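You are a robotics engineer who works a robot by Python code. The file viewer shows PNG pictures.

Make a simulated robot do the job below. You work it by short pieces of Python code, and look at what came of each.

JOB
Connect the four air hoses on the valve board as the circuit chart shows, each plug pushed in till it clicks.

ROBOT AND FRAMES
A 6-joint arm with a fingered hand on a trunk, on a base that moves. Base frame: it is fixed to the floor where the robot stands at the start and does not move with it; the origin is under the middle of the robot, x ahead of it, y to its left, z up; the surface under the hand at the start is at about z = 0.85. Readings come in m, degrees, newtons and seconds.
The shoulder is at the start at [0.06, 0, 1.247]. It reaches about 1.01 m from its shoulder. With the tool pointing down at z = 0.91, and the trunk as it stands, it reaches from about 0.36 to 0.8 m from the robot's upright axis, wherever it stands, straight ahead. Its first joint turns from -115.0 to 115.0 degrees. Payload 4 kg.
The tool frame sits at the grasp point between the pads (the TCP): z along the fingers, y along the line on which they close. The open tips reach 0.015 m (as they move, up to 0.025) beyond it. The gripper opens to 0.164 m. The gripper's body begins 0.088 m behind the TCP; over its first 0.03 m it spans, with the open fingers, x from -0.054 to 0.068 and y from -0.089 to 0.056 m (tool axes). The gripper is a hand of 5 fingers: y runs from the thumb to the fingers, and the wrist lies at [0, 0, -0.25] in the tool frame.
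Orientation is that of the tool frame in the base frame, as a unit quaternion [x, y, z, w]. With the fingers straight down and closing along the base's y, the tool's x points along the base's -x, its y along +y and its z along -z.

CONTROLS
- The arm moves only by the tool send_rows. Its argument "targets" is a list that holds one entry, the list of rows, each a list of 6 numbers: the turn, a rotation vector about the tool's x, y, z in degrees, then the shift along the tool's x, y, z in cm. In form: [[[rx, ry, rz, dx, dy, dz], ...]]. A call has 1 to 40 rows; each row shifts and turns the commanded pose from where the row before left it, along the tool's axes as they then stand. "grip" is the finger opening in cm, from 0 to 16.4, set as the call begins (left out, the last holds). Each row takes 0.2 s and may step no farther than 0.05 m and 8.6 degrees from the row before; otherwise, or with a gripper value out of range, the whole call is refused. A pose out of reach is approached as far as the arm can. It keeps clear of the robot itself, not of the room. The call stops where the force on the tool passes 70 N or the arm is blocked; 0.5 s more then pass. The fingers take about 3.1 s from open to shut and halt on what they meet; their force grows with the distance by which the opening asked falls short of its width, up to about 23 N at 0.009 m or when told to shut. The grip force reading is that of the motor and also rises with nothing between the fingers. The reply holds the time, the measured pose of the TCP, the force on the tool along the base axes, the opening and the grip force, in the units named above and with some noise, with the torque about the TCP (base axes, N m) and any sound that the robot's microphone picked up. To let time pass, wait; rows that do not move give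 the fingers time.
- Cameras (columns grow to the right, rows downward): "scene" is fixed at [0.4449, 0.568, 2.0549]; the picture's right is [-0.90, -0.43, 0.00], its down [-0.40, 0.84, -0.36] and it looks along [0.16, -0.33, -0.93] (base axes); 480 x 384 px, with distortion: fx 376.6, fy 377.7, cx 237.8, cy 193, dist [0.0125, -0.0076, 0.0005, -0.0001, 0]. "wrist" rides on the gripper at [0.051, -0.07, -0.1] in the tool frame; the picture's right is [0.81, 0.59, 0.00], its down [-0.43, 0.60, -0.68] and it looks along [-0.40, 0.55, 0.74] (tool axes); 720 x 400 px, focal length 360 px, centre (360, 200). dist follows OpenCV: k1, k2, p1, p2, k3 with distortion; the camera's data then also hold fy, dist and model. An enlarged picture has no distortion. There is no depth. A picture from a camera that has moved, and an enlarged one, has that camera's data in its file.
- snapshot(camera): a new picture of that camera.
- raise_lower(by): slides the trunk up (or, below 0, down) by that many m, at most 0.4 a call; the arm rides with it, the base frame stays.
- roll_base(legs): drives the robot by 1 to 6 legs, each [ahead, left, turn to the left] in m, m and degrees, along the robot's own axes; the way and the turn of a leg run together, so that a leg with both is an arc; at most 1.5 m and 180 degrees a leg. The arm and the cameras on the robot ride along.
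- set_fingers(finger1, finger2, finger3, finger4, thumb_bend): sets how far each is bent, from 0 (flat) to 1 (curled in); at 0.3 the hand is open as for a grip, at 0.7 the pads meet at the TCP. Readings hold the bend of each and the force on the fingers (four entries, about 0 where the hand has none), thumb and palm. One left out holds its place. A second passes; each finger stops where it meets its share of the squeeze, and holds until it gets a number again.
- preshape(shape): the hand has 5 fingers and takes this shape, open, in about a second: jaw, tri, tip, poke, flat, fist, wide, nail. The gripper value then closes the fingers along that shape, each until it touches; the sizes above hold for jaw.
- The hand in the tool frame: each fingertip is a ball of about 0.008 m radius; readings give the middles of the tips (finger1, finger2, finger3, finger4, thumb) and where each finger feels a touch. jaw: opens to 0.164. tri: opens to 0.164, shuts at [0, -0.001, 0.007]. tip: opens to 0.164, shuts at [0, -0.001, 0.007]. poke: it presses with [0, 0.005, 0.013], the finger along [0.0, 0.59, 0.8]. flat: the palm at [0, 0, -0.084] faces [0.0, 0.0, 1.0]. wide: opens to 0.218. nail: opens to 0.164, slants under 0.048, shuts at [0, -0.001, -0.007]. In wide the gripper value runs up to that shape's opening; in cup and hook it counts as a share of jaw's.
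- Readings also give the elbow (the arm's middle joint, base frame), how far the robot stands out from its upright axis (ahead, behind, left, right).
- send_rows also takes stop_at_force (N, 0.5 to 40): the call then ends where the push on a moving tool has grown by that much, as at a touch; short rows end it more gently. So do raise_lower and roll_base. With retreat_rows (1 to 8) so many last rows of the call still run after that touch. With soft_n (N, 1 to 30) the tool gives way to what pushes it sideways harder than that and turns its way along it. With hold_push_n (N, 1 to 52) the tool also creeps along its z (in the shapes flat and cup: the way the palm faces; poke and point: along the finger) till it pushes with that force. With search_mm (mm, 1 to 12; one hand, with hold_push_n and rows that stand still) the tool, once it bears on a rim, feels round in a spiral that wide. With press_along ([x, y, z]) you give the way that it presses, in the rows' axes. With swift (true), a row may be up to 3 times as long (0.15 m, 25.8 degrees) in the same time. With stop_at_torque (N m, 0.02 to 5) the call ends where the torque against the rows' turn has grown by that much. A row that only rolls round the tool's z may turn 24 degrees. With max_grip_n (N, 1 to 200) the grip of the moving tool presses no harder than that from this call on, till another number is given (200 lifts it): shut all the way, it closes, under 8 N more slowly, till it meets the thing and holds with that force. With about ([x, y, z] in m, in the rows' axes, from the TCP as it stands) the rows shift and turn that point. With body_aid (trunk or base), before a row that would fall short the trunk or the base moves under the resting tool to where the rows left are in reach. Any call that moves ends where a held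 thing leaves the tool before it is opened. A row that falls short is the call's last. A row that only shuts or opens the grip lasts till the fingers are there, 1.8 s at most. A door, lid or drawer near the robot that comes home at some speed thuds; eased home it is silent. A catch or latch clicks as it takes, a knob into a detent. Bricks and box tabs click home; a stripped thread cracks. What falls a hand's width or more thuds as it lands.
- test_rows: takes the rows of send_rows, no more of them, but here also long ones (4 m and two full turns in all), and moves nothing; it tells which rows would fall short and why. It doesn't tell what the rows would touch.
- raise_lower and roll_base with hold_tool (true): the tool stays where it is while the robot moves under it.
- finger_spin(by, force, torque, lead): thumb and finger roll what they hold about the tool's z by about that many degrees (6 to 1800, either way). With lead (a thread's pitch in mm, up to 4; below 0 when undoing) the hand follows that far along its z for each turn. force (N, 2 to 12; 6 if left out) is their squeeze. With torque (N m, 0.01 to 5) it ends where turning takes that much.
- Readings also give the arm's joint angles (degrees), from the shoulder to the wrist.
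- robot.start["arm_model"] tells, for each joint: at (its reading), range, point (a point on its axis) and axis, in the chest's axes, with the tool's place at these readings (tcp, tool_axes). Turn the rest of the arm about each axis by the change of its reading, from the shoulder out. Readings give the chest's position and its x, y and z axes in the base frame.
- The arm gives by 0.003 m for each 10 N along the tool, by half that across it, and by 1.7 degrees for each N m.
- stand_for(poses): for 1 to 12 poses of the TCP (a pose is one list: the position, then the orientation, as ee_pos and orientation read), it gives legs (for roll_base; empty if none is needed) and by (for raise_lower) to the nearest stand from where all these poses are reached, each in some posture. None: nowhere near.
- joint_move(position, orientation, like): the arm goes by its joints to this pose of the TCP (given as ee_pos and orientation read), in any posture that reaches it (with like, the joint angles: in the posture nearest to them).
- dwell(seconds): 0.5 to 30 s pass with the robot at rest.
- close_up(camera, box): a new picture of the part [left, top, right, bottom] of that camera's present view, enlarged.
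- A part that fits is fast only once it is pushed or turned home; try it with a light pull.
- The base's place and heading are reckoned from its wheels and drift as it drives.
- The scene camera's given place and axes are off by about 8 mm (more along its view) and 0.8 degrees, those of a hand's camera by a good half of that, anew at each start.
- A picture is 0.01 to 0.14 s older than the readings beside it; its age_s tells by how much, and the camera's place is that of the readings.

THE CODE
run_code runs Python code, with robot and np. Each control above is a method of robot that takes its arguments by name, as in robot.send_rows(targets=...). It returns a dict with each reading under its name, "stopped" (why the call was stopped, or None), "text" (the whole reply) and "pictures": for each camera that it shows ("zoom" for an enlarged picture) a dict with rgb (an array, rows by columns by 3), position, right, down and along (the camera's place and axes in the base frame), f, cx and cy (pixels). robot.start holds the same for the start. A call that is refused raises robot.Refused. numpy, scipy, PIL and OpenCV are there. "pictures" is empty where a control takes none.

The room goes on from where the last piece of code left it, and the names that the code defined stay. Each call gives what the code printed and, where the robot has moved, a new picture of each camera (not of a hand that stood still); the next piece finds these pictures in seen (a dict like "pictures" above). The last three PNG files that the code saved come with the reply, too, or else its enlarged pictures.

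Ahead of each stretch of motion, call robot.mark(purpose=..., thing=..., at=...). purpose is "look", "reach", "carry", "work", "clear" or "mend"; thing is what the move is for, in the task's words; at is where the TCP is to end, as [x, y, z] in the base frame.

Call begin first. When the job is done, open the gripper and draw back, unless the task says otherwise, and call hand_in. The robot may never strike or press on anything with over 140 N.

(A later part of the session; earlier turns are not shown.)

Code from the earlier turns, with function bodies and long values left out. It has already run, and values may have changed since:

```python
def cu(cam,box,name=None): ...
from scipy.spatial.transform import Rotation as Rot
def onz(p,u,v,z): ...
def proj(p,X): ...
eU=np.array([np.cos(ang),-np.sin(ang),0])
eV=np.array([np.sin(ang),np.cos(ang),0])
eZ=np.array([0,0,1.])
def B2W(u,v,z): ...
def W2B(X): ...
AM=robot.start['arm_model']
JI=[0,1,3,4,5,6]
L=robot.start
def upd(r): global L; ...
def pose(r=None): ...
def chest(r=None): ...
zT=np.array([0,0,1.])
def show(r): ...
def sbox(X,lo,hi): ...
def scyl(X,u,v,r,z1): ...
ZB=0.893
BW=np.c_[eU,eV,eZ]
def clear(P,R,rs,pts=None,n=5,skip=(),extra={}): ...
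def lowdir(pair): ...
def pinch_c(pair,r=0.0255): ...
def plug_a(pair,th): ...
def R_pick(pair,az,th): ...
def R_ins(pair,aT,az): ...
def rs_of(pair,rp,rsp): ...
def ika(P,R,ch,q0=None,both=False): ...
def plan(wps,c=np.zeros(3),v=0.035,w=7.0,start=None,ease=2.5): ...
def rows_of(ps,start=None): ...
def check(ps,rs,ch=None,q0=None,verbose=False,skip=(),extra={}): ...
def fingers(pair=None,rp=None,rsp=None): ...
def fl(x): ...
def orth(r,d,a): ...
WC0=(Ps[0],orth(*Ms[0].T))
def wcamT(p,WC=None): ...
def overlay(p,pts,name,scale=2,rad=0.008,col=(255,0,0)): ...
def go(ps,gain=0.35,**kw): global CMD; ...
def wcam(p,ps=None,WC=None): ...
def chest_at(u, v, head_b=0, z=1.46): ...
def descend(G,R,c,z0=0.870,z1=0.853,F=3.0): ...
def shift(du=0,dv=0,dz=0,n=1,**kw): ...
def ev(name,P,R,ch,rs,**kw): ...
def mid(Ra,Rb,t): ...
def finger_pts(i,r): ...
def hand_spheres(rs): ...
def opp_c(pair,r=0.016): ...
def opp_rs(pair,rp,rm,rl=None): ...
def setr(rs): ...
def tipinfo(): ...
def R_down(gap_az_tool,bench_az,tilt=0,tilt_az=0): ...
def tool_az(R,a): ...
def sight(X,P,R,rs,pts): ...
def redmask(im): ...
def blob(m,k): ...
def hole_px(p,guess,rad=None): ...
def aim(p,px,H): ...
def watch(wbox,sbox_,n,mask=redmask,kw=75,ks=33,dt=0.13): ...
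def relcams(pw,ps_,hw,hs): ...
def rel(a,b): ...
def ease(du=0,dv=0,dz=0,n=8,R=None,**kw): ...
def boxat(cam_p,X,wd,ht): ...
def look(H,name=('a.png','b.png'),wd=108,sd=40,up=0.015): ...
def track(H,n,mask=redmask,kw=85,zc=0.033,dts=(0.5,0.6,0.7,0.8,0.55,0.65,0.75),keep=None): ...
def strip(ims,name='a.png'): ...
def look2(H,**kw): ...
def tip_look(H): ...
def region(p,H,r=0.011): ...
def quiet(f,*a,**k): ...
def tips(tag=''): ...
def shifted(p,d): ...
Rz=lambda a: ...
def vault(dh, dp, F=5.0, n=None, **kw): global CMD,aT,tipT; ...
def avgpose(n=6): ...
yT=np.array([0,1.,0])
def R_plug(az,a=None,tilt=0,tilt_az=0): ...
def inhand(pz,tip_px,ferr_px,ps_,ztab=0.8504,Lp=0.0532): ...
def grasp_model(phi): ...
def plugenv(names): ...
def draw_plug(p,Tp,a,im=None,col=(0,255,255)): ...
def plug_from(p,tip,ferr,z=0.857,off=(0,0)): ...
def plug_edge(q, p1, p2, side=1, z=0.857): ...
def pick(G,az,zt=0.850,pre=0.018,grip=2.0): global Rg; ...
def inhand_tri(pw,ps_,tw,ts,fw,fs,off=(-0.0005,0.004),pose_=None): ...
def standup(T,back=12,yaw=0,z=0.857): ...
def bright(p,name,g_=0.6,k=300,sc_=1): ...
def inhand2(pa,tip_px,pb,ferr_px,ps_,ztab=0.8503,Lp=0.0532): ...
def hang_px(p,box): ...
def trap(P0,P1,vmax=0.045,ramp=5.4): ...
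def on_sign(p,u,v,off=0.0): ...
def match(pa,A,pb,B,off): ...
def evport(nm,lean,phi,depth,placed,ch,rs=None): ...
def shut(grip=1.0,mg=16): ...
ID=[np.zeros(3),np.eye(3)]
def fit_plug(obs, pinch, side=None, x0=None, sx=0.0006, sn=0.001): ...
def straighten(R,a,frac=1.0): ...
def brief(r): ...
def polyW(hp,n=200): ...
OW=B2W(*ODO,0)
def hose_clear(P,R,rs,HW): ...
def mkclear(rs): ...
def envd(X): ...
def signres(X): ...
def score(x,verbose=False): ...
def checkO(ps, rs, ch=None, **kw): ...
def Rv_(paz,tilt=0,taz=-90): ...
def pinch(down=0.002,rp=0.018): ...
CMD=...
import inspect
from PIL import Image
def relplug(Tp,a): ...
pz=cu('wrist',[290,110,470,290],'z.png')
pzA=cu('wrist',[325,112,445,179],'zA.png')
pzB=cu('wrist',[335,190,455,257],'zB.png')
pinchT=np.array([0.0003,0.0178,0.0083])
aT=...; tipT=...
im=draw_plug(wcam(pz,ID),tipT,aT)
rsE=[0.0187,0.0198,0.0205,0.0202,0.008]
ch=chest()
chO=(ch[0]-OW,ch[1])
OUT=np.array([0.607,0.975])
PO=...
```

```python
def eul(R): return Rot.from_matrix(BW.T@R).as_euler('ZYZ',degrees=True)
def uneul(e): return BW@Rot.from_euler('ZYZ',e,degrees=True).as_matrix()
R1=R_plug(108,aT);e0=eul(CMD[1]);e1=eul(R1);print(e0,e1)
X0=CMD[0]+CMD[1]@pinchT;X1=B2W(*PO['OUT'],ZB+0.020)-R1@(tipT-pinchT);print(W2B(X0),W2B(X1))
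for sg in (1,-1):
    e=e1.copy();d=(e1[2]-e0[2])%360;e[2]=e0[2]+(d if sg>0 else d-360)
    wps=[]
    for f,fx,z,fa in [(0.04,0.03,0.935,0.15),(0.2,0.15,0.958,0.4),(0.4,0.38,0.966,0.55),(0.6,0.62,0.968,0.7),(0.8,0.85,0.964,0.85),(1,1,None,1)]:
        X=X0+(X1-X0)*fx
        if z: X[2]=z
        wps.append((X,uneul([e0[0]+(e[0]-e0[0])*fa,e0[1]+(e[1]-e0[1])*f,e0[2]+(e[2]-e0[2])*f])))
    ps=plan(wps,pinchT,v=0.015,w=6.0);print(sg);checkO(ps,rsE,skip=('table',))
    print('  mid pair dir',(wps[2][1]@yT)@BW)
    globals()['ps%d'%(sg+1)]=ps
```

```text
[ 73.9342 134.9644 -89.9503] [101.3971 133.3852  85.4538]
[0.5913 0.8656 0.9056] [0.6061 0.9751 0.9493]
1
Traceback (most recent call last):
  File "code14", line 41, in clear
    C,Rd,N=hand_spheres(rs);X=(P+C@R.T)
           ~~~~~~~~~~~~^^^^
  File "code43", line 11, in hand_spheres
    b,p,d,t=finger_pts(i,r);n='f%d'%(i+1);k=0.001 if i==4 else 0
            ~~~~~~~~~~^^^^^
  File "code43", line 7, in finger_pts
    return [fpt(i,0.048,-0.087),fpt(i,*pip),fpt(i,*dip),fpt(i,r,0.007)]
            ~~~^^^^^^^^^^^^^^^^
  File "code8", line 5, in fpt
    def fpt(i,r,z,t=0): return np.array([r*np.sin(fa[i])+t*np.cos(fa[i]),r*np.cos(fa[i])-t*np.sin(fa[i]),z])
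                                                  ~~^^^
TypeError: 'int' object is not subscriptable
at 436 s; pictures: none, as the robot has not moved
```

```python
fa=np.radians([108,36,-36,-108,180])
import types,dis
used=set()
for k_,f_ in list(globals().items()):
    if isinstance(f_,types.FunctionType) and f_.__globals__ is globals():
        def walk(co):
            for ins in dis.get_instructions(co):
                if ins.opname=='LOAD_GLOBAL': used.add(ins.argval)
            for cc in co.co_consts:
                if isinstance(cc,types.CodeType): walk(cc)
        walk(f_.__code__)
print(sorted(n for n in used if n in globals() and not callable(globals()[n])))
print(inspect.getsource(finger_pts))
def rollpath(R1,X1,sg,zs=(0.935,0.958,0.966,0.968,0.964),v=0.015,w=6.0):
    e0=eul(CMD[1]);e1=eul(R1);X0=CMD[0]+CMD[1]@pinchT
    e=e1.copy();d=(e1[2]-e0[2])%360;e[2]=e0[2]+(d if sg>0 else d-360);wps=[]
    for f,fx,z,fz in zip((0.04,0.2,0.4,0.6,0.8,1),(0.03,0.15,0.38,0.62,0.85,1),list(zs)+[None],(0.15,0.4,0.55,0.7,0.85,1)):
        X=X0+(X1-X0)*fx
        if z: X[2]=z
        wps.append((X,uneul([e0[0]+(e[0]-e0[0])*fz,e0[1]+(e[1]-e0[1])*f,e0[2]+(e[2]-e0[2])*f])))
    print('  mid pair dir',(wps[2][1]@yT)@BW)
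    return plan(wps,pinchT,v=v,w=w)
R1=R_plug(113,aT);X1=B2W(*PO['OUT'],ZB+0.020)-R1@(tipT-pinchT)
for sg in (1,-1):
    ps=rollpath(R1,X1,sg);checkO(ps,rsE,skip=('table',))
```

```text
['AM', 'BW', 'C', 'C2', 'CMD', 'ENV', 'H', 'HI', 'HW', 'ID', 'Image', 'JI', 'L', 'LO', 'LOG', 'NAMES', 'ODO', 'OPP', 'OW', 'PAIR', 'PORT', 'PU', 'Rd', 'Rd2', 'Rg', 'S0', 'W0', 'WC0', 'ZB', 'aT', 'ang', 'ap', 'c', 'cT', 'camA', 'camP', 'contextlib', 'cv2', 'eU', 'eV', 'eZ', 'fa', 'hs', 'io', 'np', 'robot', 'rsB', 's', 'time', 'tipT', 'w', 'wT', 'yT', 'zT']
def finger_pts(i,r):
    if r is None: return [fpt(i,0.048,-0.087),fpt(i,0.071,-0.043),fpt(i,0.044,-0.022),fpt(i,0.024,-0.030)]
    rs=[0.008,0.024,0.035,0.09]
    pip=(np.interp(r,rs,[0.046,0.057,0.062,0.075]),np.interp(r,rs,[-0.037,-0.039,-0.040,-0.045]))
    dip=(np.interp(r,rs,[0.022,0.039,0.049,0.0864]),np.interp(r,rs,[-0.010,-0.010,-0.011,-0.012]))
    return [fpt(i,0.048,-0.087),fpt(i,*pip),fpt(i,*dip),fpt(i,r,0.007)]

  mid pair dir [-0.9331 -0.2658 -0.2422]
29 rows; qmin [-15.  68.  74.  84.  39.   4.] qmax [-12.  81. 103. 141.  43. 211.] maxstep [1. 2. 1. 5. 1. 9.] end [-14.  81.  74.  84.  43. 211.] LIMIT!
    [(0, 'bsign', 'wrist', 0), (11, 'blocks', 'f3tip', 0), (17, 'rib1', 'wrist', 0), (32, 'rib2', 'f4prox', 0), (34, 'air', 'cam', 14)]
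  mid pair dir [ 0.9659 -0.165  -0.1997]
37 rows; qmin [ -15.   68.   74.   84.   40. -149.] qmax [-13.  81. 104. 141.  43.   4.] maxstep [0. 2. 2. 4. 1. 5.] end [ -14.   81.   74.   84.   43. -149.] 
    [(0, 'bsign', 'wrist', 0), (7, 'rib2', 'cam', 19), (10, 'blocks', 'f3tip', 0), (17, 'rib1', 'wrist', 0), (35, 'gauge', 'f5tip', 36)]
at 436 s; pictures: none, as the robot has not moved
```

```python
def rollpath(R1,X1,sg,zs=(0.935,0.958,0.966,0.968,0.964),du=(0,0,0,0,0,0),v=0.015,w=6.0):
    e0=eul(CMD[1]);e1=eul(R1);X0=CMD[0]+CMD[1]@pinchT
    e=e1.copy();d=(e1[2]-e0[2])%360;e[2]=e0[2]+(d if sg>0 else d-360);wps=[]
    for f,fx,z,fz,uu in zip((0.04,0.2,0.4,0.6,0.8,1),(0.03,0.15,0.38,0.62,0.85,1),list(zs)+[None],(0.15,0.4,0.55,0.7,0.85,1),du):
        X=X0+(X1-X0)*fx+eU*uu
        if z: X[2]=z
        wps.append((X,uneul([e0[0]+(e[0]-e0[0])*fz,e0[1]+(e[1]-e0[1])*f,e0[2]+(e[2]-e0[2])*f])))
    return plan(wps,pinchT,v=v,w=w)
ps=rollpath(R1,X1,-1,du=(0.004,0.012,0.018,0.016,0.008,0));checkO(ps,rsE,skip=('table',))
robot.mark(purpose='carry',thing='red hose plug to regulator OUT',at=[float(x) for x in ps[-1][0]])
r=go(ps);tips()
pz=cu('wrist',[290,90,470,290],'z.png')
```

```text
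37 rows; qmin [ -15.   68.   74.   84.   39. -149.] qmax [-13.  81. 103. 141.  43.   4.] maxstep [1. 2. 2. 4. 1. 5.] end [ -14.   81.   74.   84.   43. -149.] 
    [(0, 'bsign', 'wrist', 0), (10, 'blocks', 'f3tip', 0), (17, 'rib1', 'wrist', 0), (18, 'rib2', 'cam', 21), (35, 'gauge', 'f5tip', 36)]
t 443.4 stopped None B [0.613  0.9575 0.94  ] F [-0.2, 0.6, 0.0] T [0.05, 0.0, 0.01] q [-14.2, 81.1, 0.0, 73.5, 84.2, 43.5, -148.6]
  bend [0.65, 0.64, 0.64, 0.65, 0.7] ff [0.0, 5.8, 5.8, 0.0, 0.1, 0.0] gap 0.0033 gf 5.6 {'touch': [None, [0.0075, 0.0165, 0.0076], [-0.007, 0.0174, 0.0071], None, None]}
  meas-cmd mm [ 0.2 -0.5 -2.1] deg [-0.03  0.14 -0.01]
  r [18.7 19.8 20.3 20.2  8. ] az [ 110.   39.  -37. -105. -179.] z [5.7 6.4 7.  5.7 6.4]
    pair [0.5959 0.9677 0.9462] [0.6188 0.9767 0.9475] sep 24.7
    touch 1 [4.1 3.1 0.2] tool [-4.9  1.   1.2]
    touch 2 [-5.4 -0.9  0.6] tool [5.3 1.3 0.1]
at 443 s; pictures: scene, wrist, z.png
```

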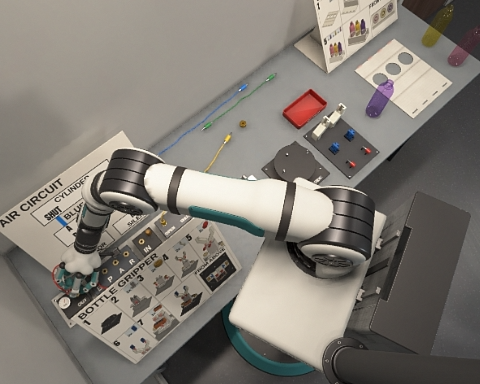

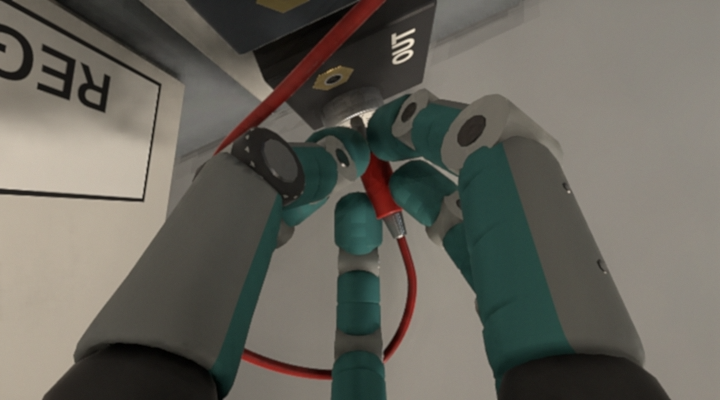

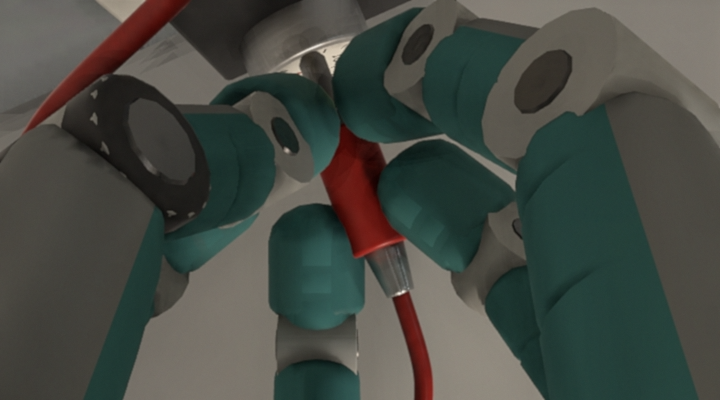

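```python
pzA=cu('wrist',[290,62,434,142],'zA.png')
pzB=cu('wrist',[335,190,455,257],'zB.png')
pS=cu('scene',[45,215,165,311],'zS.png')
```

```text
at 446 s; pictures: zA.png, zB.png, zS.png
```

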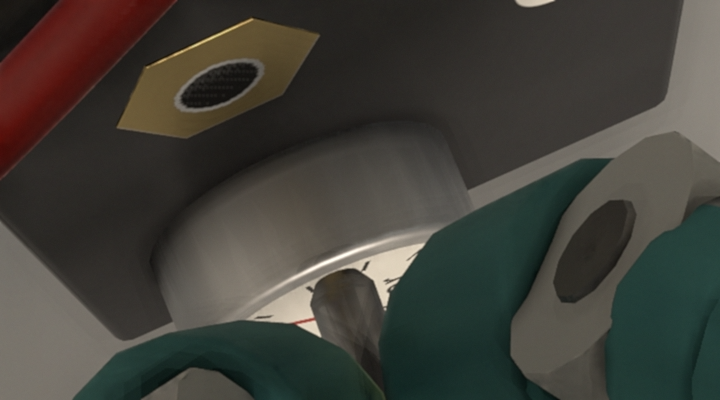

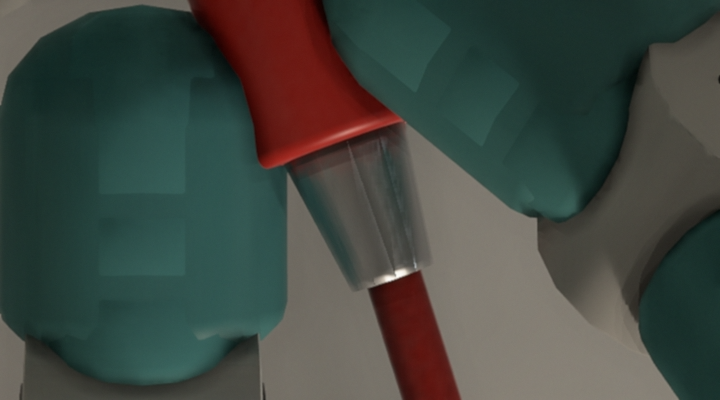

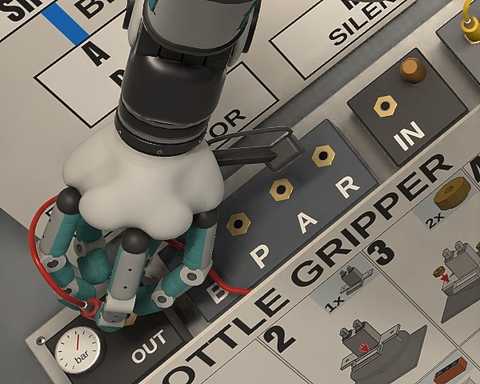

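```python
obs=[(pzA,0.0,np.array([341,283.])),(pzB,0.0435,np.array([333,142.])),(pzB,0.0532,np.array([394,279.]))]
for sd in (None,-0.005,-0.011):
    T_,a_=fit_plug(obs,pinchT,side=sd,x0=np.r_[tipT,aT[0]/aT[2],aT[1]/aT[2]])
    print('   side',round(a_@(WC0[0]-(T_-a_*0.0435))*1000,1),'tip world',W2B(CMD[0]+CMD[1]@T_),'dir',(CMD[1]@a_)@BW)
Hh=onz(wcam(pzA,CMD),220,85,ZB);print('hole',W2B(Hh),'meas pose',W2B(onz(wcam(pzA,pose()),220,85,ZB)))
print(W2B(CMD[0]),W2B(pose()[0]))
q=wcam(pzA,CMD)
for px in [(120,127),(146,67),(252,19),(319,35),(283,97),(187,137)]: print(W2B(onz(q,*px,ZB)))
```

```text
tip [ 2.9 -6.1 35.7] a [ 0.0761 -0.6443  0.761 ] phi 40.3 res [-0.4  0.1  2.6  0.3 -2.1 -0.4 -0.3 -0.6] s 36.5
   side -16.3 tip world [0.6045 0.9778 0.9123] dir [-0.055   0.0961 -0.9938]
tip [ 3.1 -6.5 35.3] a [ 0.0934 -0.6782  0.7289] phi 42.9 res [-0.7 -0.8  2.9  1.  -1.9 -0.2 -1.   0.5 -1.3] s 36.4
   side -8.9 tip world [0.6045 0.9772 0.9122] dir [-0.0557  0.0465 -0.9974]
tip [ 3.  -6.3 35.5] a [ 0.0838 -0.6596  0.7469] phi 41.4 res [-0.5 -0.3  2.7  0.6 -2.  -0.3 -0.6 -0.1 -0.7] s 36.5
   side -13.0 tip world [0.6045 0.9776 0.9122] dir [-0.0553  0.0741 -0.9957]
hole [0.6074 0.9752 0.893 ] meas pose [0.6074 0.9717 0.893 ]
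[0.6129 0.9578 0.9414] [0.613  0.9575 0.94  ]
[0.6166 0.9747 0.893 ]
[0.6122 0.9662 0.893 ]
[0.6028 0.9662 0.893 ]
[0.598  0.9742 0.893 ]
[0.6027 0.9831 0.893 ]
[0.612  0.9824 0.893 ]
at 446 s; pictures: none, as the robot has not moved
```

```python
tipT,aT=T_,a_
R2=straighten(CMD[1],aT);HO=B2W(0.6074,0.9742,ZB)
ps=plan([(HO+eZ*0.003,R2)],tipT,v=0.005,w=2.0);checkO(ps,rsE,skip=('table',))
robot.mark(purpose='carry',thing='red hose plug to regulator OUT',at=[float(x) for x in ps[-1][0]])
r=go(ps);tips()
pzA=cu('wrist',[300,88,420,155],'zA.png')
```

```text
5 rows; qmin [ -16.   81.   73.   82.   38. -149.] qmax [ -14.   81.   74.   84.   44. -148.] maxstep [0. 0. 0. 1. 2. 0.] end [ -16.   81.   73.   82.   38. -148.] 
    [(15, 'blocks', 'f1tip', 4), (24, 'gauge', 'f3tip', 4), (34, 'air', 'f4prox', 4), (66, 'rib2', 'f1prox', 4), (97, 'cone', 'cam', 3)]
t 447.5 stopped None B [0.6167 0.9571 0.9263] F [-0.1, 0.5, 0.0] T [0.01, 0.02, 0.01] q [-15.6, 80.9, 0.0, 73.7, 82.8, 38.0, -148.1]
  bend [0.65, 0.64, 0.64, 0.65, 0.7] ff [0.0, 4.9, 4.9, 0.0, 0.0, 0.0] gap 0.0033 gf 5.0 {'touch': [None, [0.0078, 0.0178, 0.0093], [-0.0073, 0.0186, 0.0077], None, None]}
  meas-cmd mm [ 2.6  0.4 -0.7] deg [ 0.12 -0.09 -0.1 ]
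  r [18.7 20.3 20.3 20.2  8. ] az [ 110.   36.  -37. -105. -179.] z [5.7 7.2 7.  5.7 6.4]
    pair [0.5993 0.9691 0.9308] [0.6222 0.9768 0.9328] sep 24.2
    touch 1 [ 3.1  3.6 -0.4] tool [-4.1  1.3  2.1]
    touch 2 [-5.6  0.5  0.7] tool [5.  2.5 0.7]
at 448 s; pictures: scene, wrist, zA.png
```

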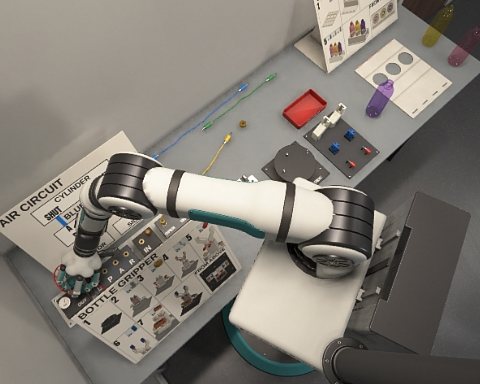

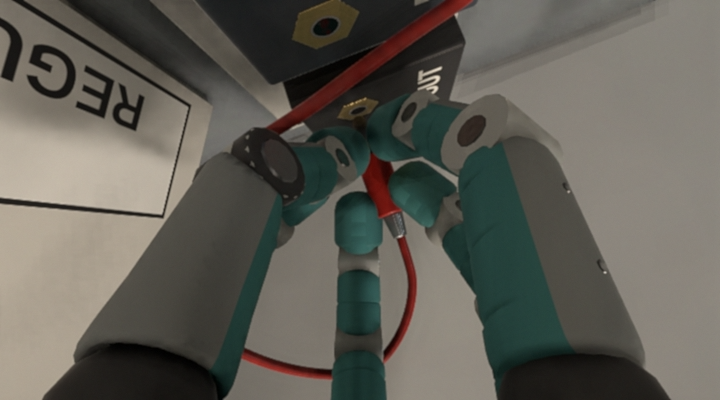

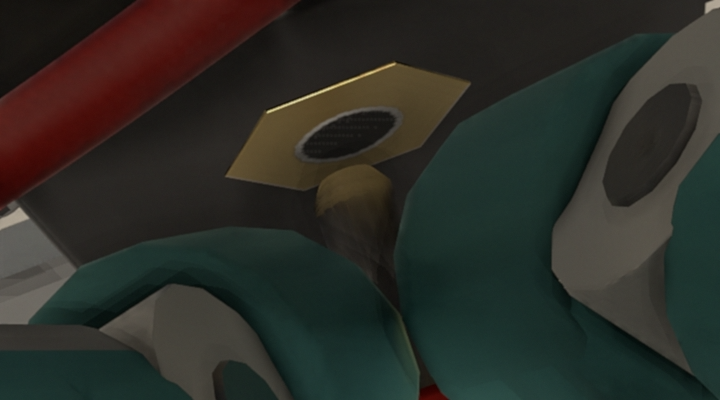

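```python
pzB=cu('wrist',[335,190,455,257],'zB.png');pzA2=cu('wrist',[300,88,420,155],'zA.png')
print('tip proj',proj(wcam(pzA,ID),tipT))
for nm,ps_ in (('cmd',CMD),('meas',pose())):
    Hh=onz(wcam(pzA,ps_),349,135,ZB);T=ps_[0]+ps_[1]@tipT;print(nm,'hole',W2B(Hh),'tip',W2B(T),'hole-tip',np.round((Hh-T)@BW*1000,1))
    q=wcam(pzA,ps_);cs=np.array([onz(q,*px,ZB) for px in [(227,177),(265,112),(395,63),(471,84)]]);print('  across',np.linalg.norm(cs[0]-cs[3]),np.linalg.norm(np.diff(cs,axis=0),axis=1))
print(W2B(pzA2['position']),W2B(wcam(pzA2,CMD)['position']),W2B(wcam(pzA2,pose())['position']))
```

```text
tip proj [347.7378 181.8266]
cmd hole [0.6071 0.9732 0.893 ] tip [0.6083 0.9744 0.8958] hole-tip [-1.2 -1.2 -2.8]
  across 0.018466988660220843 [0.0094 0.0093 0.0094]
meas hole [0.6088 0.9725 0.893 ] tip [0.61   0.9747 0.8954] hole-tip [-1.2 -2.2 -2.4]
  across 0.0183386733429474 [0.0093 0.0092 0.0093]
[0.6069 0.8265 0.9518] [0.6063 0.8266 0.9522] [0.6078 0.8269 0.9516]
at 448 s; pictures: zB.png, zA.png
```

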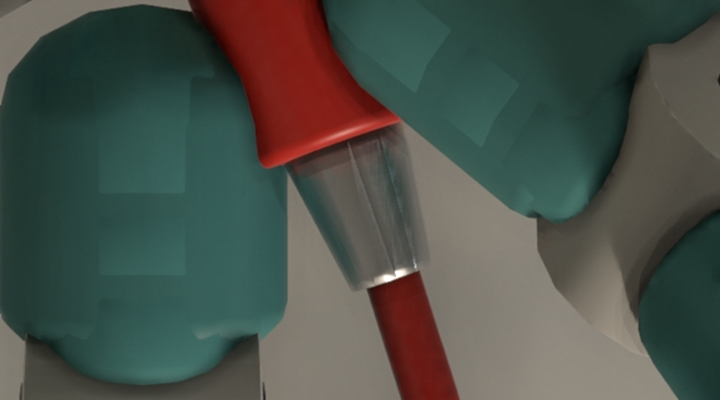

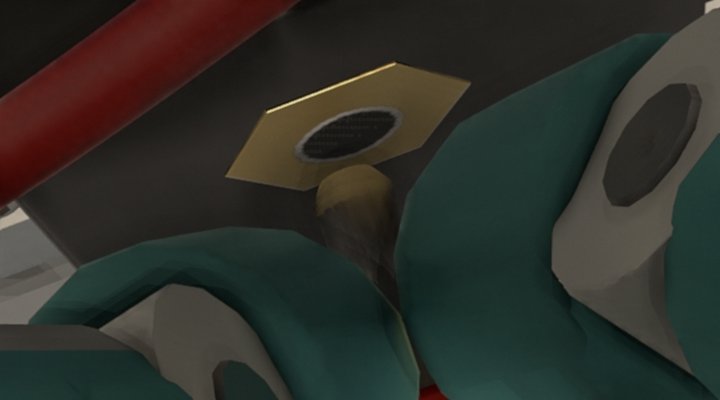

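```python
P0=CMD[0]+B2W(-0.0009,-0.0011,0)
ps=[(P0-eZ*0.0005,CMD[1])]+[(P0-eZ*z_,CMD[1]) for z_ in np.arange(0.0017,0.0105,0.0012)]
robot.mark(purpose='work',thing='red hose plug into regulator OUT',at=[float(x) for x in ps[-1][0]])
r=go(ps,gain=0,stop_at_force=1.8);tips();print('tip',W2B(CMD[0]+CMD[1]@tipT))
pzA=cu('wrist',[300,88,420,155],'zA.png');pzB=cu('wrist',[335,190,455,257],'zB.png')
```

```text
t 450.1 stopped stopped in row 9: the force on the tool changed by as much as was asked; the commanded pose now lies on the row's line, as far along as the tool got B [0.613  0.9554 0.9189] F [1.6, 0.4, -0.5] T [0.03, -0.04, -0.03] q [-15.8, 81.9, 0.0, 73.2, 83.6, 37.9, -149.0]
  bend [0.65, 0.64, 0.64, 0.65, 0.7] ff [0.0, 4.2, 5.1, 0.0, 0.0, 0.1] gap 0.0033 gf 4.9 {'touch': [None, [0.0063, 0.0187, 0.0095], [-0.0068, 0.0183, 0.0073], None, None]}
  meas-cmd mm [-1.2 -0.3 -0. ] deg [ 0.12 -0.15 -0.11]
  r [18.7 20.3 20.3 20.2  8. ] az [ 110.   36.  -37. -105. -179.] z [5.7 7.2 7.  5.7 6.4]
    pair [0.5956 0.9674 0.9234] [0.6184 0.9751 0.9254] sep 24.2
    touch 1 [4.2 4.9 0.2] tool [-5.6  2.2  2.3]
    touch 2 [-5.9 -0.1  0.7] tool [5.5 2.2 0.3]
tip [0.6074 0.9733 0.888 ]
at 450 s; pictures: scene, wrist, zA.png, zB.png
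```

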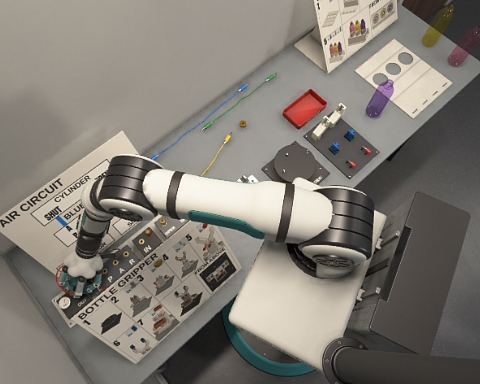

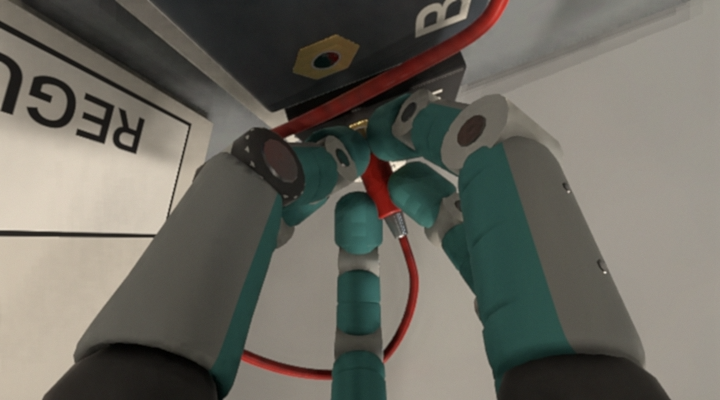

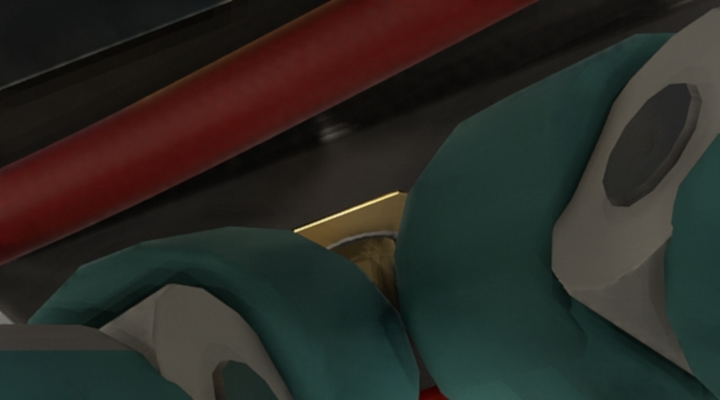

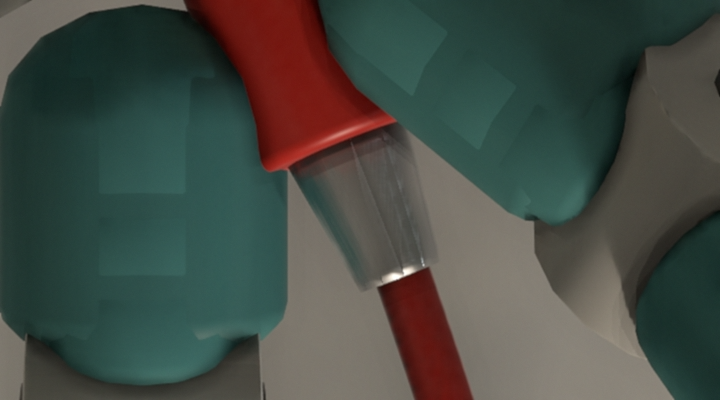

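```python
print(np.array(L['ft_force'])@BW)
P0=CMD[0]+B2W(0.0006,0,0)
ps=[(P0-eZ*z_,CMD[1]) for z_ in np.arange(0.0012,0.0075,0.0012)]
r=go(ps,gain=0,stop_at_force=5);tips();print('tip',W2B(CMD[0]+CMD[1]@tipT),np.array(L['ft_force'])@BW)
pzB=cu('wrist',[335,190,455,257],'zB.png')
```

```text
[ 1.3231  0.9846 -0.5   ]
t 451.9 stopped stopped in row 6: the force on the tool changed by as much as was asked; the commanded pose now lies on the row's line, as far along as the tool got B [0.616  0.9565 0.9155] F [-0.9, -0.9, 1.8] T [0.05, 0.01, 0.01] q [-15.7, 82.7, 0.0, 72.0, 83.1, 38.1, -148.4]
  bend [0.65, 0.63, 0.64, 0.65, 0.7] ff [0.0, 5.6, 5.3, 0.0, 0.1, 0.0] gap 0.0033 gf 5.2 {'touch': [None, [0.007, 0.0193, 0.0093], [-0.0065, 0.018, 0.008], None, None]}
  meas-cmd mm [ 1.3  0.8 -0. ] deg [ 0.07 -0.02 -0.17]
  r [18.7 20.8 20.3 20.2  8. ] az [ 110.   31.  -37. -105. -179.] z [5.7 6.9 7.  5.7 6.4]
    pair [0.5995 0.9697 0.9213] [0.6215 0.9762 0.922 ] sep 23.0
    touch 1 [ 2.6  3.7 -0.6] tool [-3.6  1.4  2.4]
    touch 2 [-6.2  0.   0. ] tool [5.8 1.9 1. ]
tip [0.608  0.9733 0.8846] [-0.4846 -1.1769  1.8   ]
at 452 s; pictures: scene, wrist, zB.png
```

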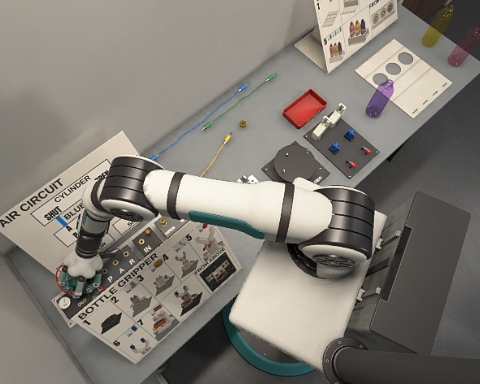

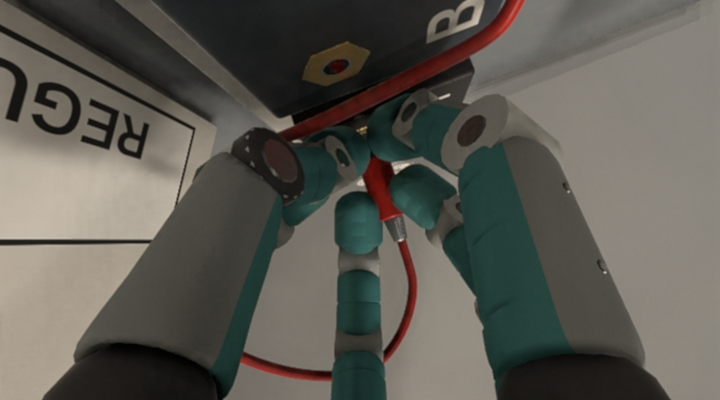

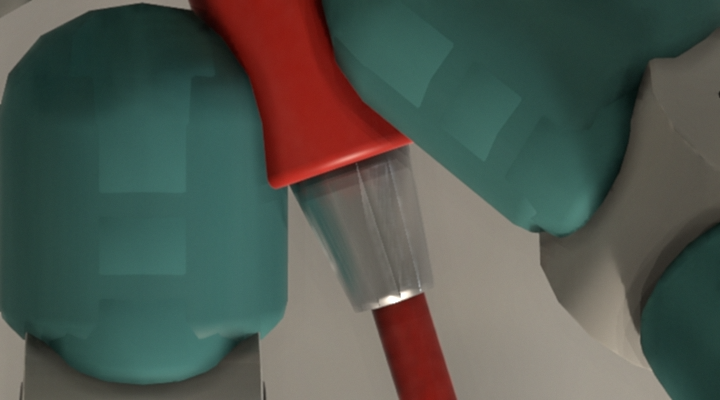

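```python
P0=CMD[0]+B2W(-0.0003,-0.0005,0)
ps=[(P0-eZ*z_,CMD[1]) for z_ in (0.001,0.002,0.003,0.004,0.005,0.005,0.005)]
r=go(ps,gain=0);tips();print('tip',W2B(CMD[0]+CMD[1]@tipT),np.array(L['ft_force'])@BW)
pzB=cu('wrist',[335,190,455,257],'zB.png')
```

```text
t 453.4 stopped None B [0.616  0.9556 0.9132] F [-0.5, -0.2, 4.2] T [0.1, 0.0, -0.01] q [-15.6, 83.3, 0.0, 71.5, 83.2, 38.2, -148.5]
  bend [0.65, 0.63, 0.64, 0.65, 0.7] ff [0.1, 5.8, 5.4, 0.0, 0.0, 0.0] gap 0.0033 gf 5.2 {'touch': [None, [0.0059, 0.0207, 0.0101], [-0.0072, 0.0178, 0.0097], None, None]}
  meas-cmd mm [1.6 0.4 2.7] deg [ 0.32 -0.07 -0.1 ]
  r [18.7 20.8 20.3 20.2  8. ] az [ 110.   31.  -37. -105. -179.] z [5.7 6.9 7.  5.7 6.4]
    pair [0.5995 0.9688 0.919 ] [0.6215 0.9753 0.9198] sep 23.0
    touch 1 [ 3.   5.6 -0.1] tool [-4.7  2.8  3.2]
    touch 2 [-5.7  1.2 -1.3] tool [5.1 1.7 2.7]
tip [0.6077 0.9728 0.8796] [-0.3846 -0.3769  4.2   ]
at 453 s; pictures: scene, wrist, zB.png
```

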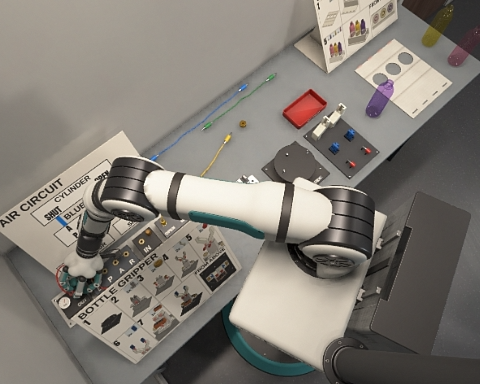

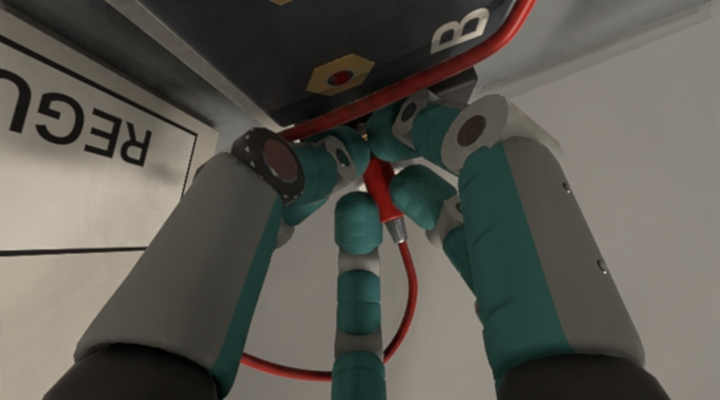

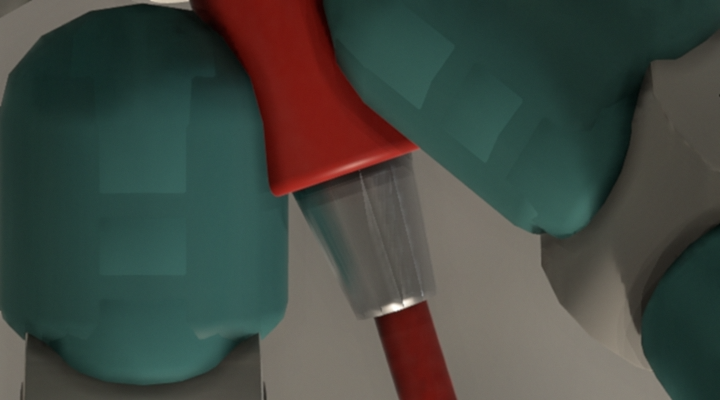

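```python
X=CMD[0]+CMD[1]@pinchT;phi=np.degrees(np.arctan2(-aT[1],aT[2]))
def Rx_(d): return Rot.from_rotvec([np.radians(d),0,0]).as_matrix()
Rup=CMD[1]@Rx_(phi);print((Rup@zT)@BW,W2B(X))
ps=plan([(X-eZ*0.002+B2W(-0.0003,0,0),CMD[1]@Rx_(phi*0.15)),(X-eZ*0.003+B2W(-0.0005,0,0),CMD[1]@Rx_(phi*0.5)),(X-eZ*0.003+B2W(-0.0005,0,0),Rup)],pinchT,v=0.004,w=4.0)
checkO(ps,rsE,skip=('table',))
print(robot.test_rows(targets=[rows_of(ps)])['text'][:400])
```

```text
[ 0.0794  0.0292 -0.9964] [0.6073 0.9727 0.9161]
13 rows; qmin [ -30.   78.   63.   -5.   23. -148.] qmax [-16.  83.  73.  83.  38. -54.] maxstep [ 1.  1.  2. 11.  3. 12.] end [-30.  80.  63.  -5.  33. -54.] 
    [(-2, 'blocks', 'f1tip', 0), (12, 'gauge', 'f3tip', 12), (27, 'air', 'f4prox', 0), (58, 'bsign', 'wrist', 12), (58, 'rib2', 'f1prox', 11)]
every row is in reach
fingertips at the last pose, as now bent (base frame): [[0.915, 0.642, 0.914], [0.924, 0.665, 0.913], [0.946, 0.662, 0.915], [0.952, 0.64, 0.917], [0.933, 0.639, 0.915]]
at 453 s; pictures: scene, wrist
```

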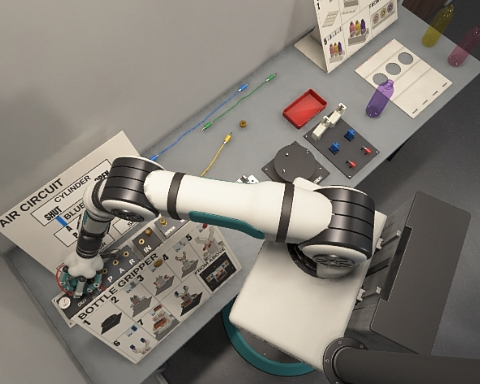

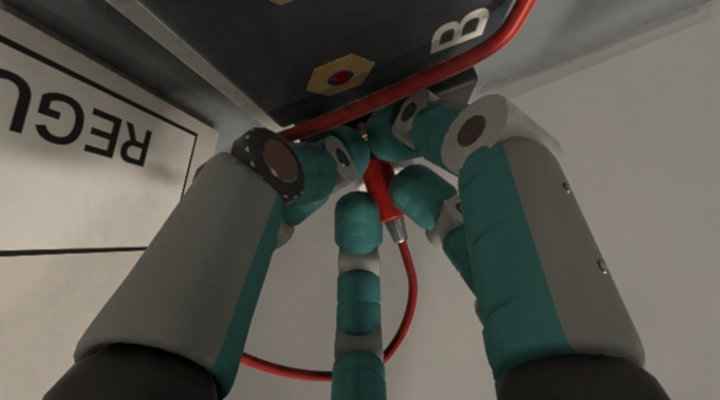

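```python
ps=plan([(X-eZ*0.0015+B2W(-0.0003,0,0),CMD[1]@Rx_(phi*0.15)),(X-eZ*0.003+B2W(-0.0005,0,0),CMD[1]@Rx_(phi*0.5)),(X-eZ*0.003+B2W(-0.0005,0,0),Rup)],pinchT,v=0.004,w=3.0)
r=go(ps,gain=0);tips();print(np.array(L['ft_force'])@BW)
pz=cu('wrist',[290,110,470,290],'z.png')
```

```text
t 456.9 stopped None B [0.6118 0.9568 0.921 ] F [0.0, -3.3, 2.7] T [0.08, -0.02, -0.07] q [-30.3, 79.2, 0.0, 64.2, -4.1, 32.1, -54.0]
  bend [0.65, 0.65, 0.66, 0.65, 0.7] ff [0.0, 4.9, 6.3, 0.0, 0.0, 0.1] gap 0.0033 gf 5.8 {'touch': [None, [0.005, 0.018, 0.009], [-0.0071, 0.0176, 0.0037], None, None]}
  meas-cmd mm [-0.7  1.  -0.4] deg [ 0.43  0.09 -0.07]
  r [18.7 18.3 17.4 20.2  8. ] az [ 110.   32.  -41. -105. -179.] z [5.7 5.9 5.7 5.7 6.4]
    pair [0.598  0.9684 0.9144] [0.6186 0.9732 0.9164] sep 21.2
    touch 1 [ 3.7  3.9 -2.7] tool [-4.6  2.4  3.1]
    touch 2 [-5.8  2.7  1.7] tool [ 4.4  4.5 -2. ]
[ 1.2692 -3.0462  2.7   ]
at 457 s; pictures: scene, wrist, z.png
```

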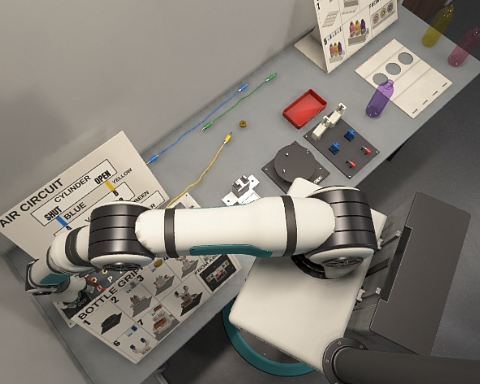

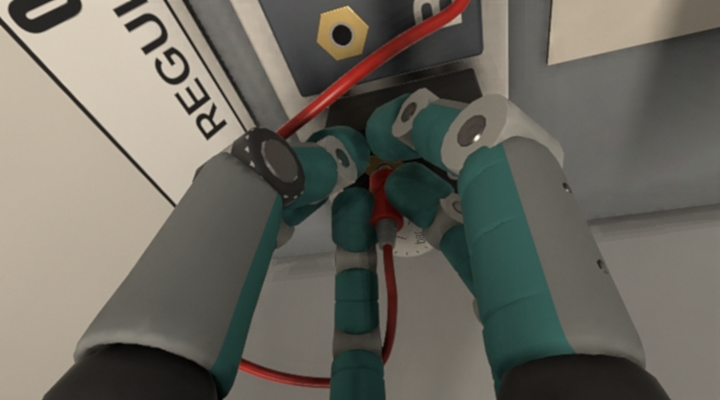

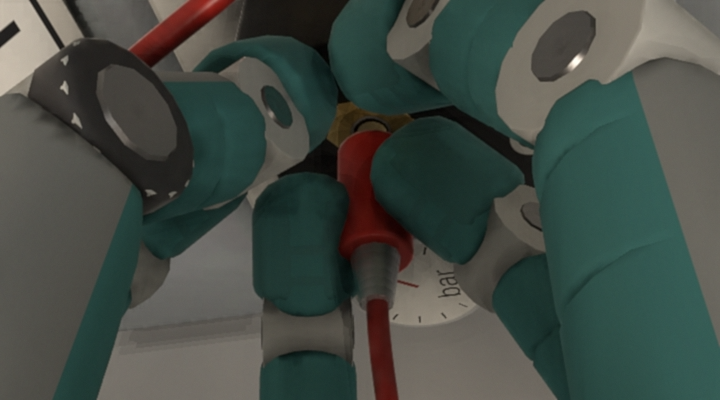

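```python
HO=B2W(0.6076,0.9732,ZB);Rv=Rv_(108)
print(np.degrees(Rot.from_matrix(CMD[1].T@Rv).as_rotvec()))
P1=HO+eZ*0.0325
robot.mark(purpose='reach',thing='red plug body in OUT',at=[float(x) for x in P1])
st=(CMD[0]+eZ*0.0005-eV*0.001,CMD[1])
ps=[st,st,st]+plan([(st[0]+eZ*0.003+eV*0.003,st[1]),(P1,Rv)],v=0.006,w=2.0,start=st)
r=go(ps,grip=3.8,gain=0.3);tips()
pz=cu('wrist',[290,110,470,290],'z.png')
```

```text
[0.1066 4.8506 1.8388]
t 459.3 stopped None B [0.606  0.968  0.9198] F [-4.7, -7.9, -5.8] T [0.12, -0.06, -0.03] q [-30.6, 83.1, 0.0, 55.5, 0.1, 41.3, -55.4]
  bend [0.61, 0.6, 0.62, 0.6, 0.6] ff [0.0, 0.1, 0.0, 0.0, 0.1, 0.0] gap 0.0382 gf 0.0 {}
  meas-cmd mm [-1.6 -5.2 -5.7] deg [ 0.04 -0.11 -0.2 ]
  r [26.9 28.1 25.  29.3 27.3] az [ 104.   36.  -35. -108. -179.] z [7.2 7.1 6.7 7.5 6.3]
    pair [0.5833 0.9846 0.9127] [0.6135 0.9919 0.9131] sep 31.1
at 459 s; pictures: scene, wrist, z.png
```

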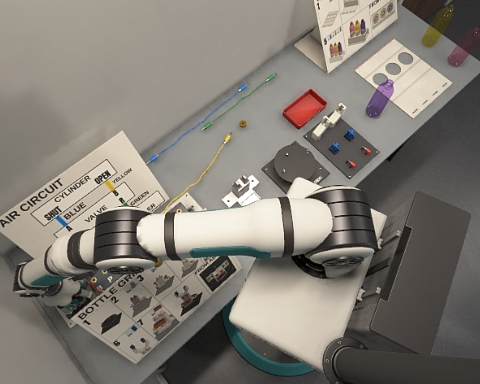

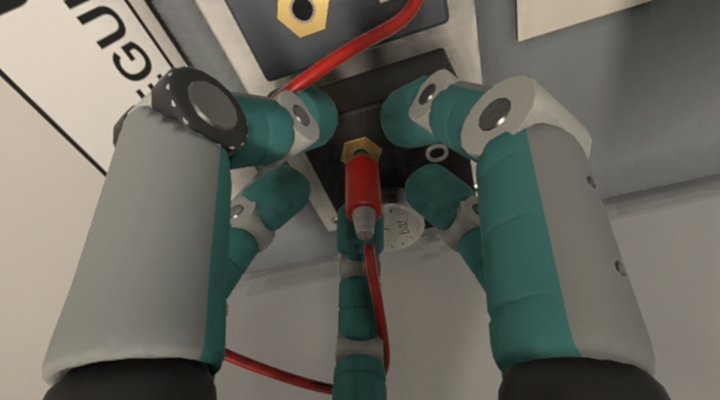

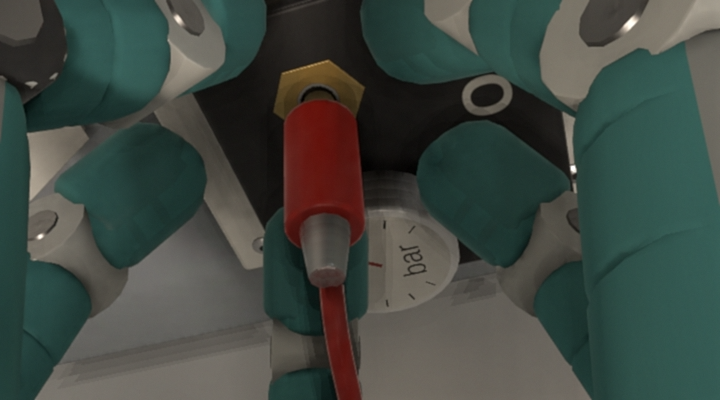

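```python
print(L['text'][:2500])
print(AM['range'] if 'range' in AM else AM)
ps_=robot.snapshot(camera='scene');print({k:v for k,v in ps_.items() if k!='pictures'})
pS=cu('scene',[0,215,130,319],'zS.png')
```

```text
t: 459.3
ee_pos: [0.9317, 0.6605, 0.9198]
orientation: [0.042, 0.999, 0.0, 0.001]
ft_force: [-4.7, -7.9, -5.8]
ft_torque: [0.12, -0.06, -0.03]
finger_gap: 0.0382
grasp_force: 0.0
shape: jaw
bend: [0.61, 0.6, 0.62, 0.6, 0.6]
finger forces: [0.0, 0.1, 0.0, 0.0, 0.1, 0.0]
fingertips: [[0.0261, -0.0067, 0.0072], [0.0166, 0.0227, 0.0071], [-0.0144, 0.0204, 0.0067], [-0.0279, -0.009, 0.0075], [-0.0005, -0.0273, 0.0063]]
joint angles: [-30.6, 83.1, 0.0, 55.5, 0.1, 41.3, -55.4]
elbow: [0.6713, 0.5097, 1.4479]
joints allow a turn about the tool's z of: [220.0, -110.0]
trunk travel left (down, up): [-0.974, 0.016]
robot x, y, heading: [0.3061, 0.3313, -0.7]
stands out: [0.691, 0.326, 0.397, 0.308]
chest position: [0.3071, 0.3365, 1.4458]
chest axes: [[0.9999, -0.0104, -0.0019], [0.0104, 0.9999, -0.0014], [0.0019, 0.0014, 1.0]]
[[-112.0, 112.0], [-18.0, 155.0], [0.0, 0.0], [2.0, 147.0], [-164.0, 164.0], [-81.0, 81.0], [-172.0, 172.0]]
{'stopped': None, 'text': 'taken', 'taken': ''}
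at 463 s; pictures: zS.png
```

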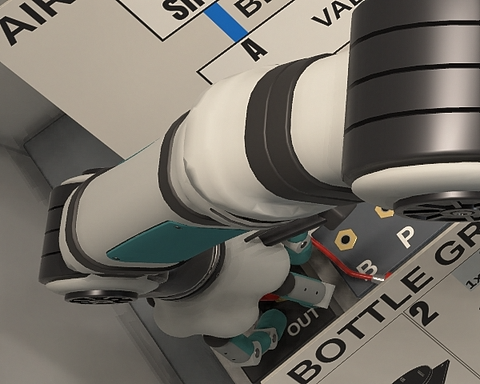

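```python
r=upd(robot.dwell(seconds=0.5));show(r);print(np.array(L['ft_force'])@BW,(pose()[0]-CMD[0])@BW*1000, L['chest position'],L['trunk travel left (down, up)'])
pz=cu('wrist',[290,110,470,290],'z.png')
print(W2B(onz(wcam(pz,pose()),319,98,ZB)),W2B(onz(wcam(pz,CMD),319,98,ZB)))
```

```text
t 467.1 stopped None B [0.6083 0.9716 0.9225] F [-0.8, -4.6, -2.9] T [0.02, 0.05, -0.09] q [-30.6, 83.1, 0.0, 54.9, 0.2, 41.8, -55.4]
  bend [0.61, 0.61, 0.61, 0.61, 0.6] ff [0.0, 0.0, 0.0, 0.1, 0.0, 0.1] gap 0.0395 gf 0.0 {}
[ 1.0307 -4.5539 -2.9   ] [ 0.7191 -1.612  -3.    ] [0.3074, 0.3373, 1.4459] [-0.974, 0.016]
[0.6104 0.9788 0.893 ] [0.6103 0.9824 0.893 ]
at 467 s; pictures: scene, wrist, z.png
```

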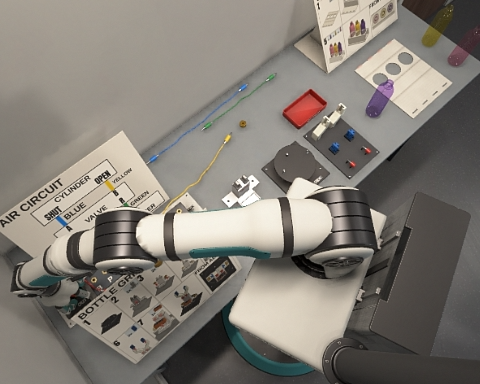

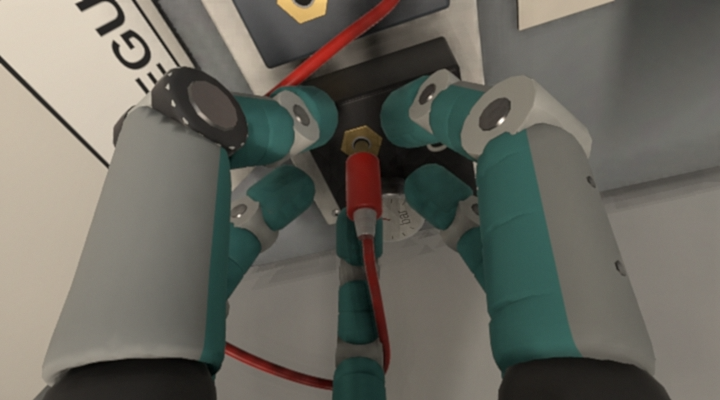

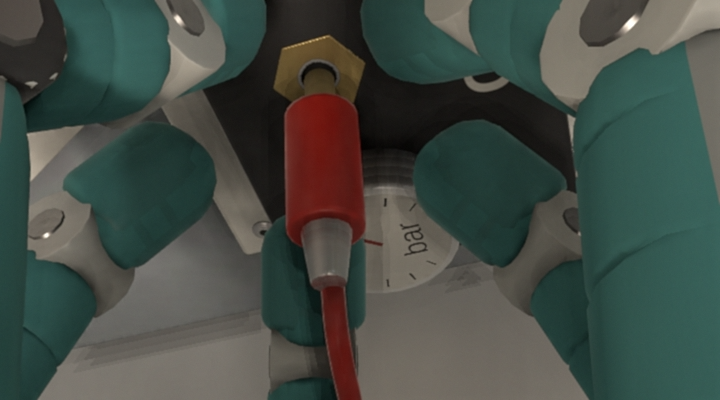

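```python
pz0=cu('wrist',[250,110,490,400],'z0.png')
r=go([tuple(CMD)]*6,grip=0,max_grip_n=200,gain=0);tips();print(np.array(L['ft_force'])@BW)
pz=cu('wrist',[250,110,490,400],'z.png')
```

```text
t 473.8 stopped None B [0.6069 0.9709 0.9242] F [-5.6, -3.9, 1.4] T [-0.08, 0.17, 0.05] q [-30.7, 83.2, 0.0, 54.5, 0.2, 42.6, -55.4]
  bend [0.66, 0.67, 0.66, 0.69, 0.7] ff [38.3, 18.8, 21.5, 24.0, 29.2, 0.0] gap 0.0001 gf 22.7 {'touch': [[0.0041, 0.0023, 0.0094], [0.0032, 0.0089, 0.0054], [-0.0089, 0.0104, 0.0053], [-0.0068, -0.002, 0.0075], [-0.0002, -0.0022, 0.0084]]}
  meas-cmd mm [-0.7 -2.3 -1.3] deg [-0.23  0.28  0.03]
  r [ 8.3 15.1 18.  11.4  6.1] az [  80.   35.  -45. -106.  180.] z [10.   5.8  7.6  5.7  8.1]
    pair [0.5948 0.9799 0.9184] [0.6151 0.9868 0.9165] sep 21.6
    touch 0 [3.6 2.1 0.6] tool [-4.1  0.9 -0.6]
    touch 1 [ 6.3 -1.5  0.4] tool [-5.5 -3.4 -0.4]
    touch 2 [-3.  -3.3  2.3] tool [ 3.9 -2.2 -2.3]
    touch 3 [-4.3 -0.3 -1.8] tool [4.2 1.1 1.8]
    touch 4 [-1.   3.8 -0.3] tool [-0.2  3.9  0.3]
[-3.6693 -5.7538  1.4   ]
at 474 s; pictures: scene, wrist, z0.png, z.png
```

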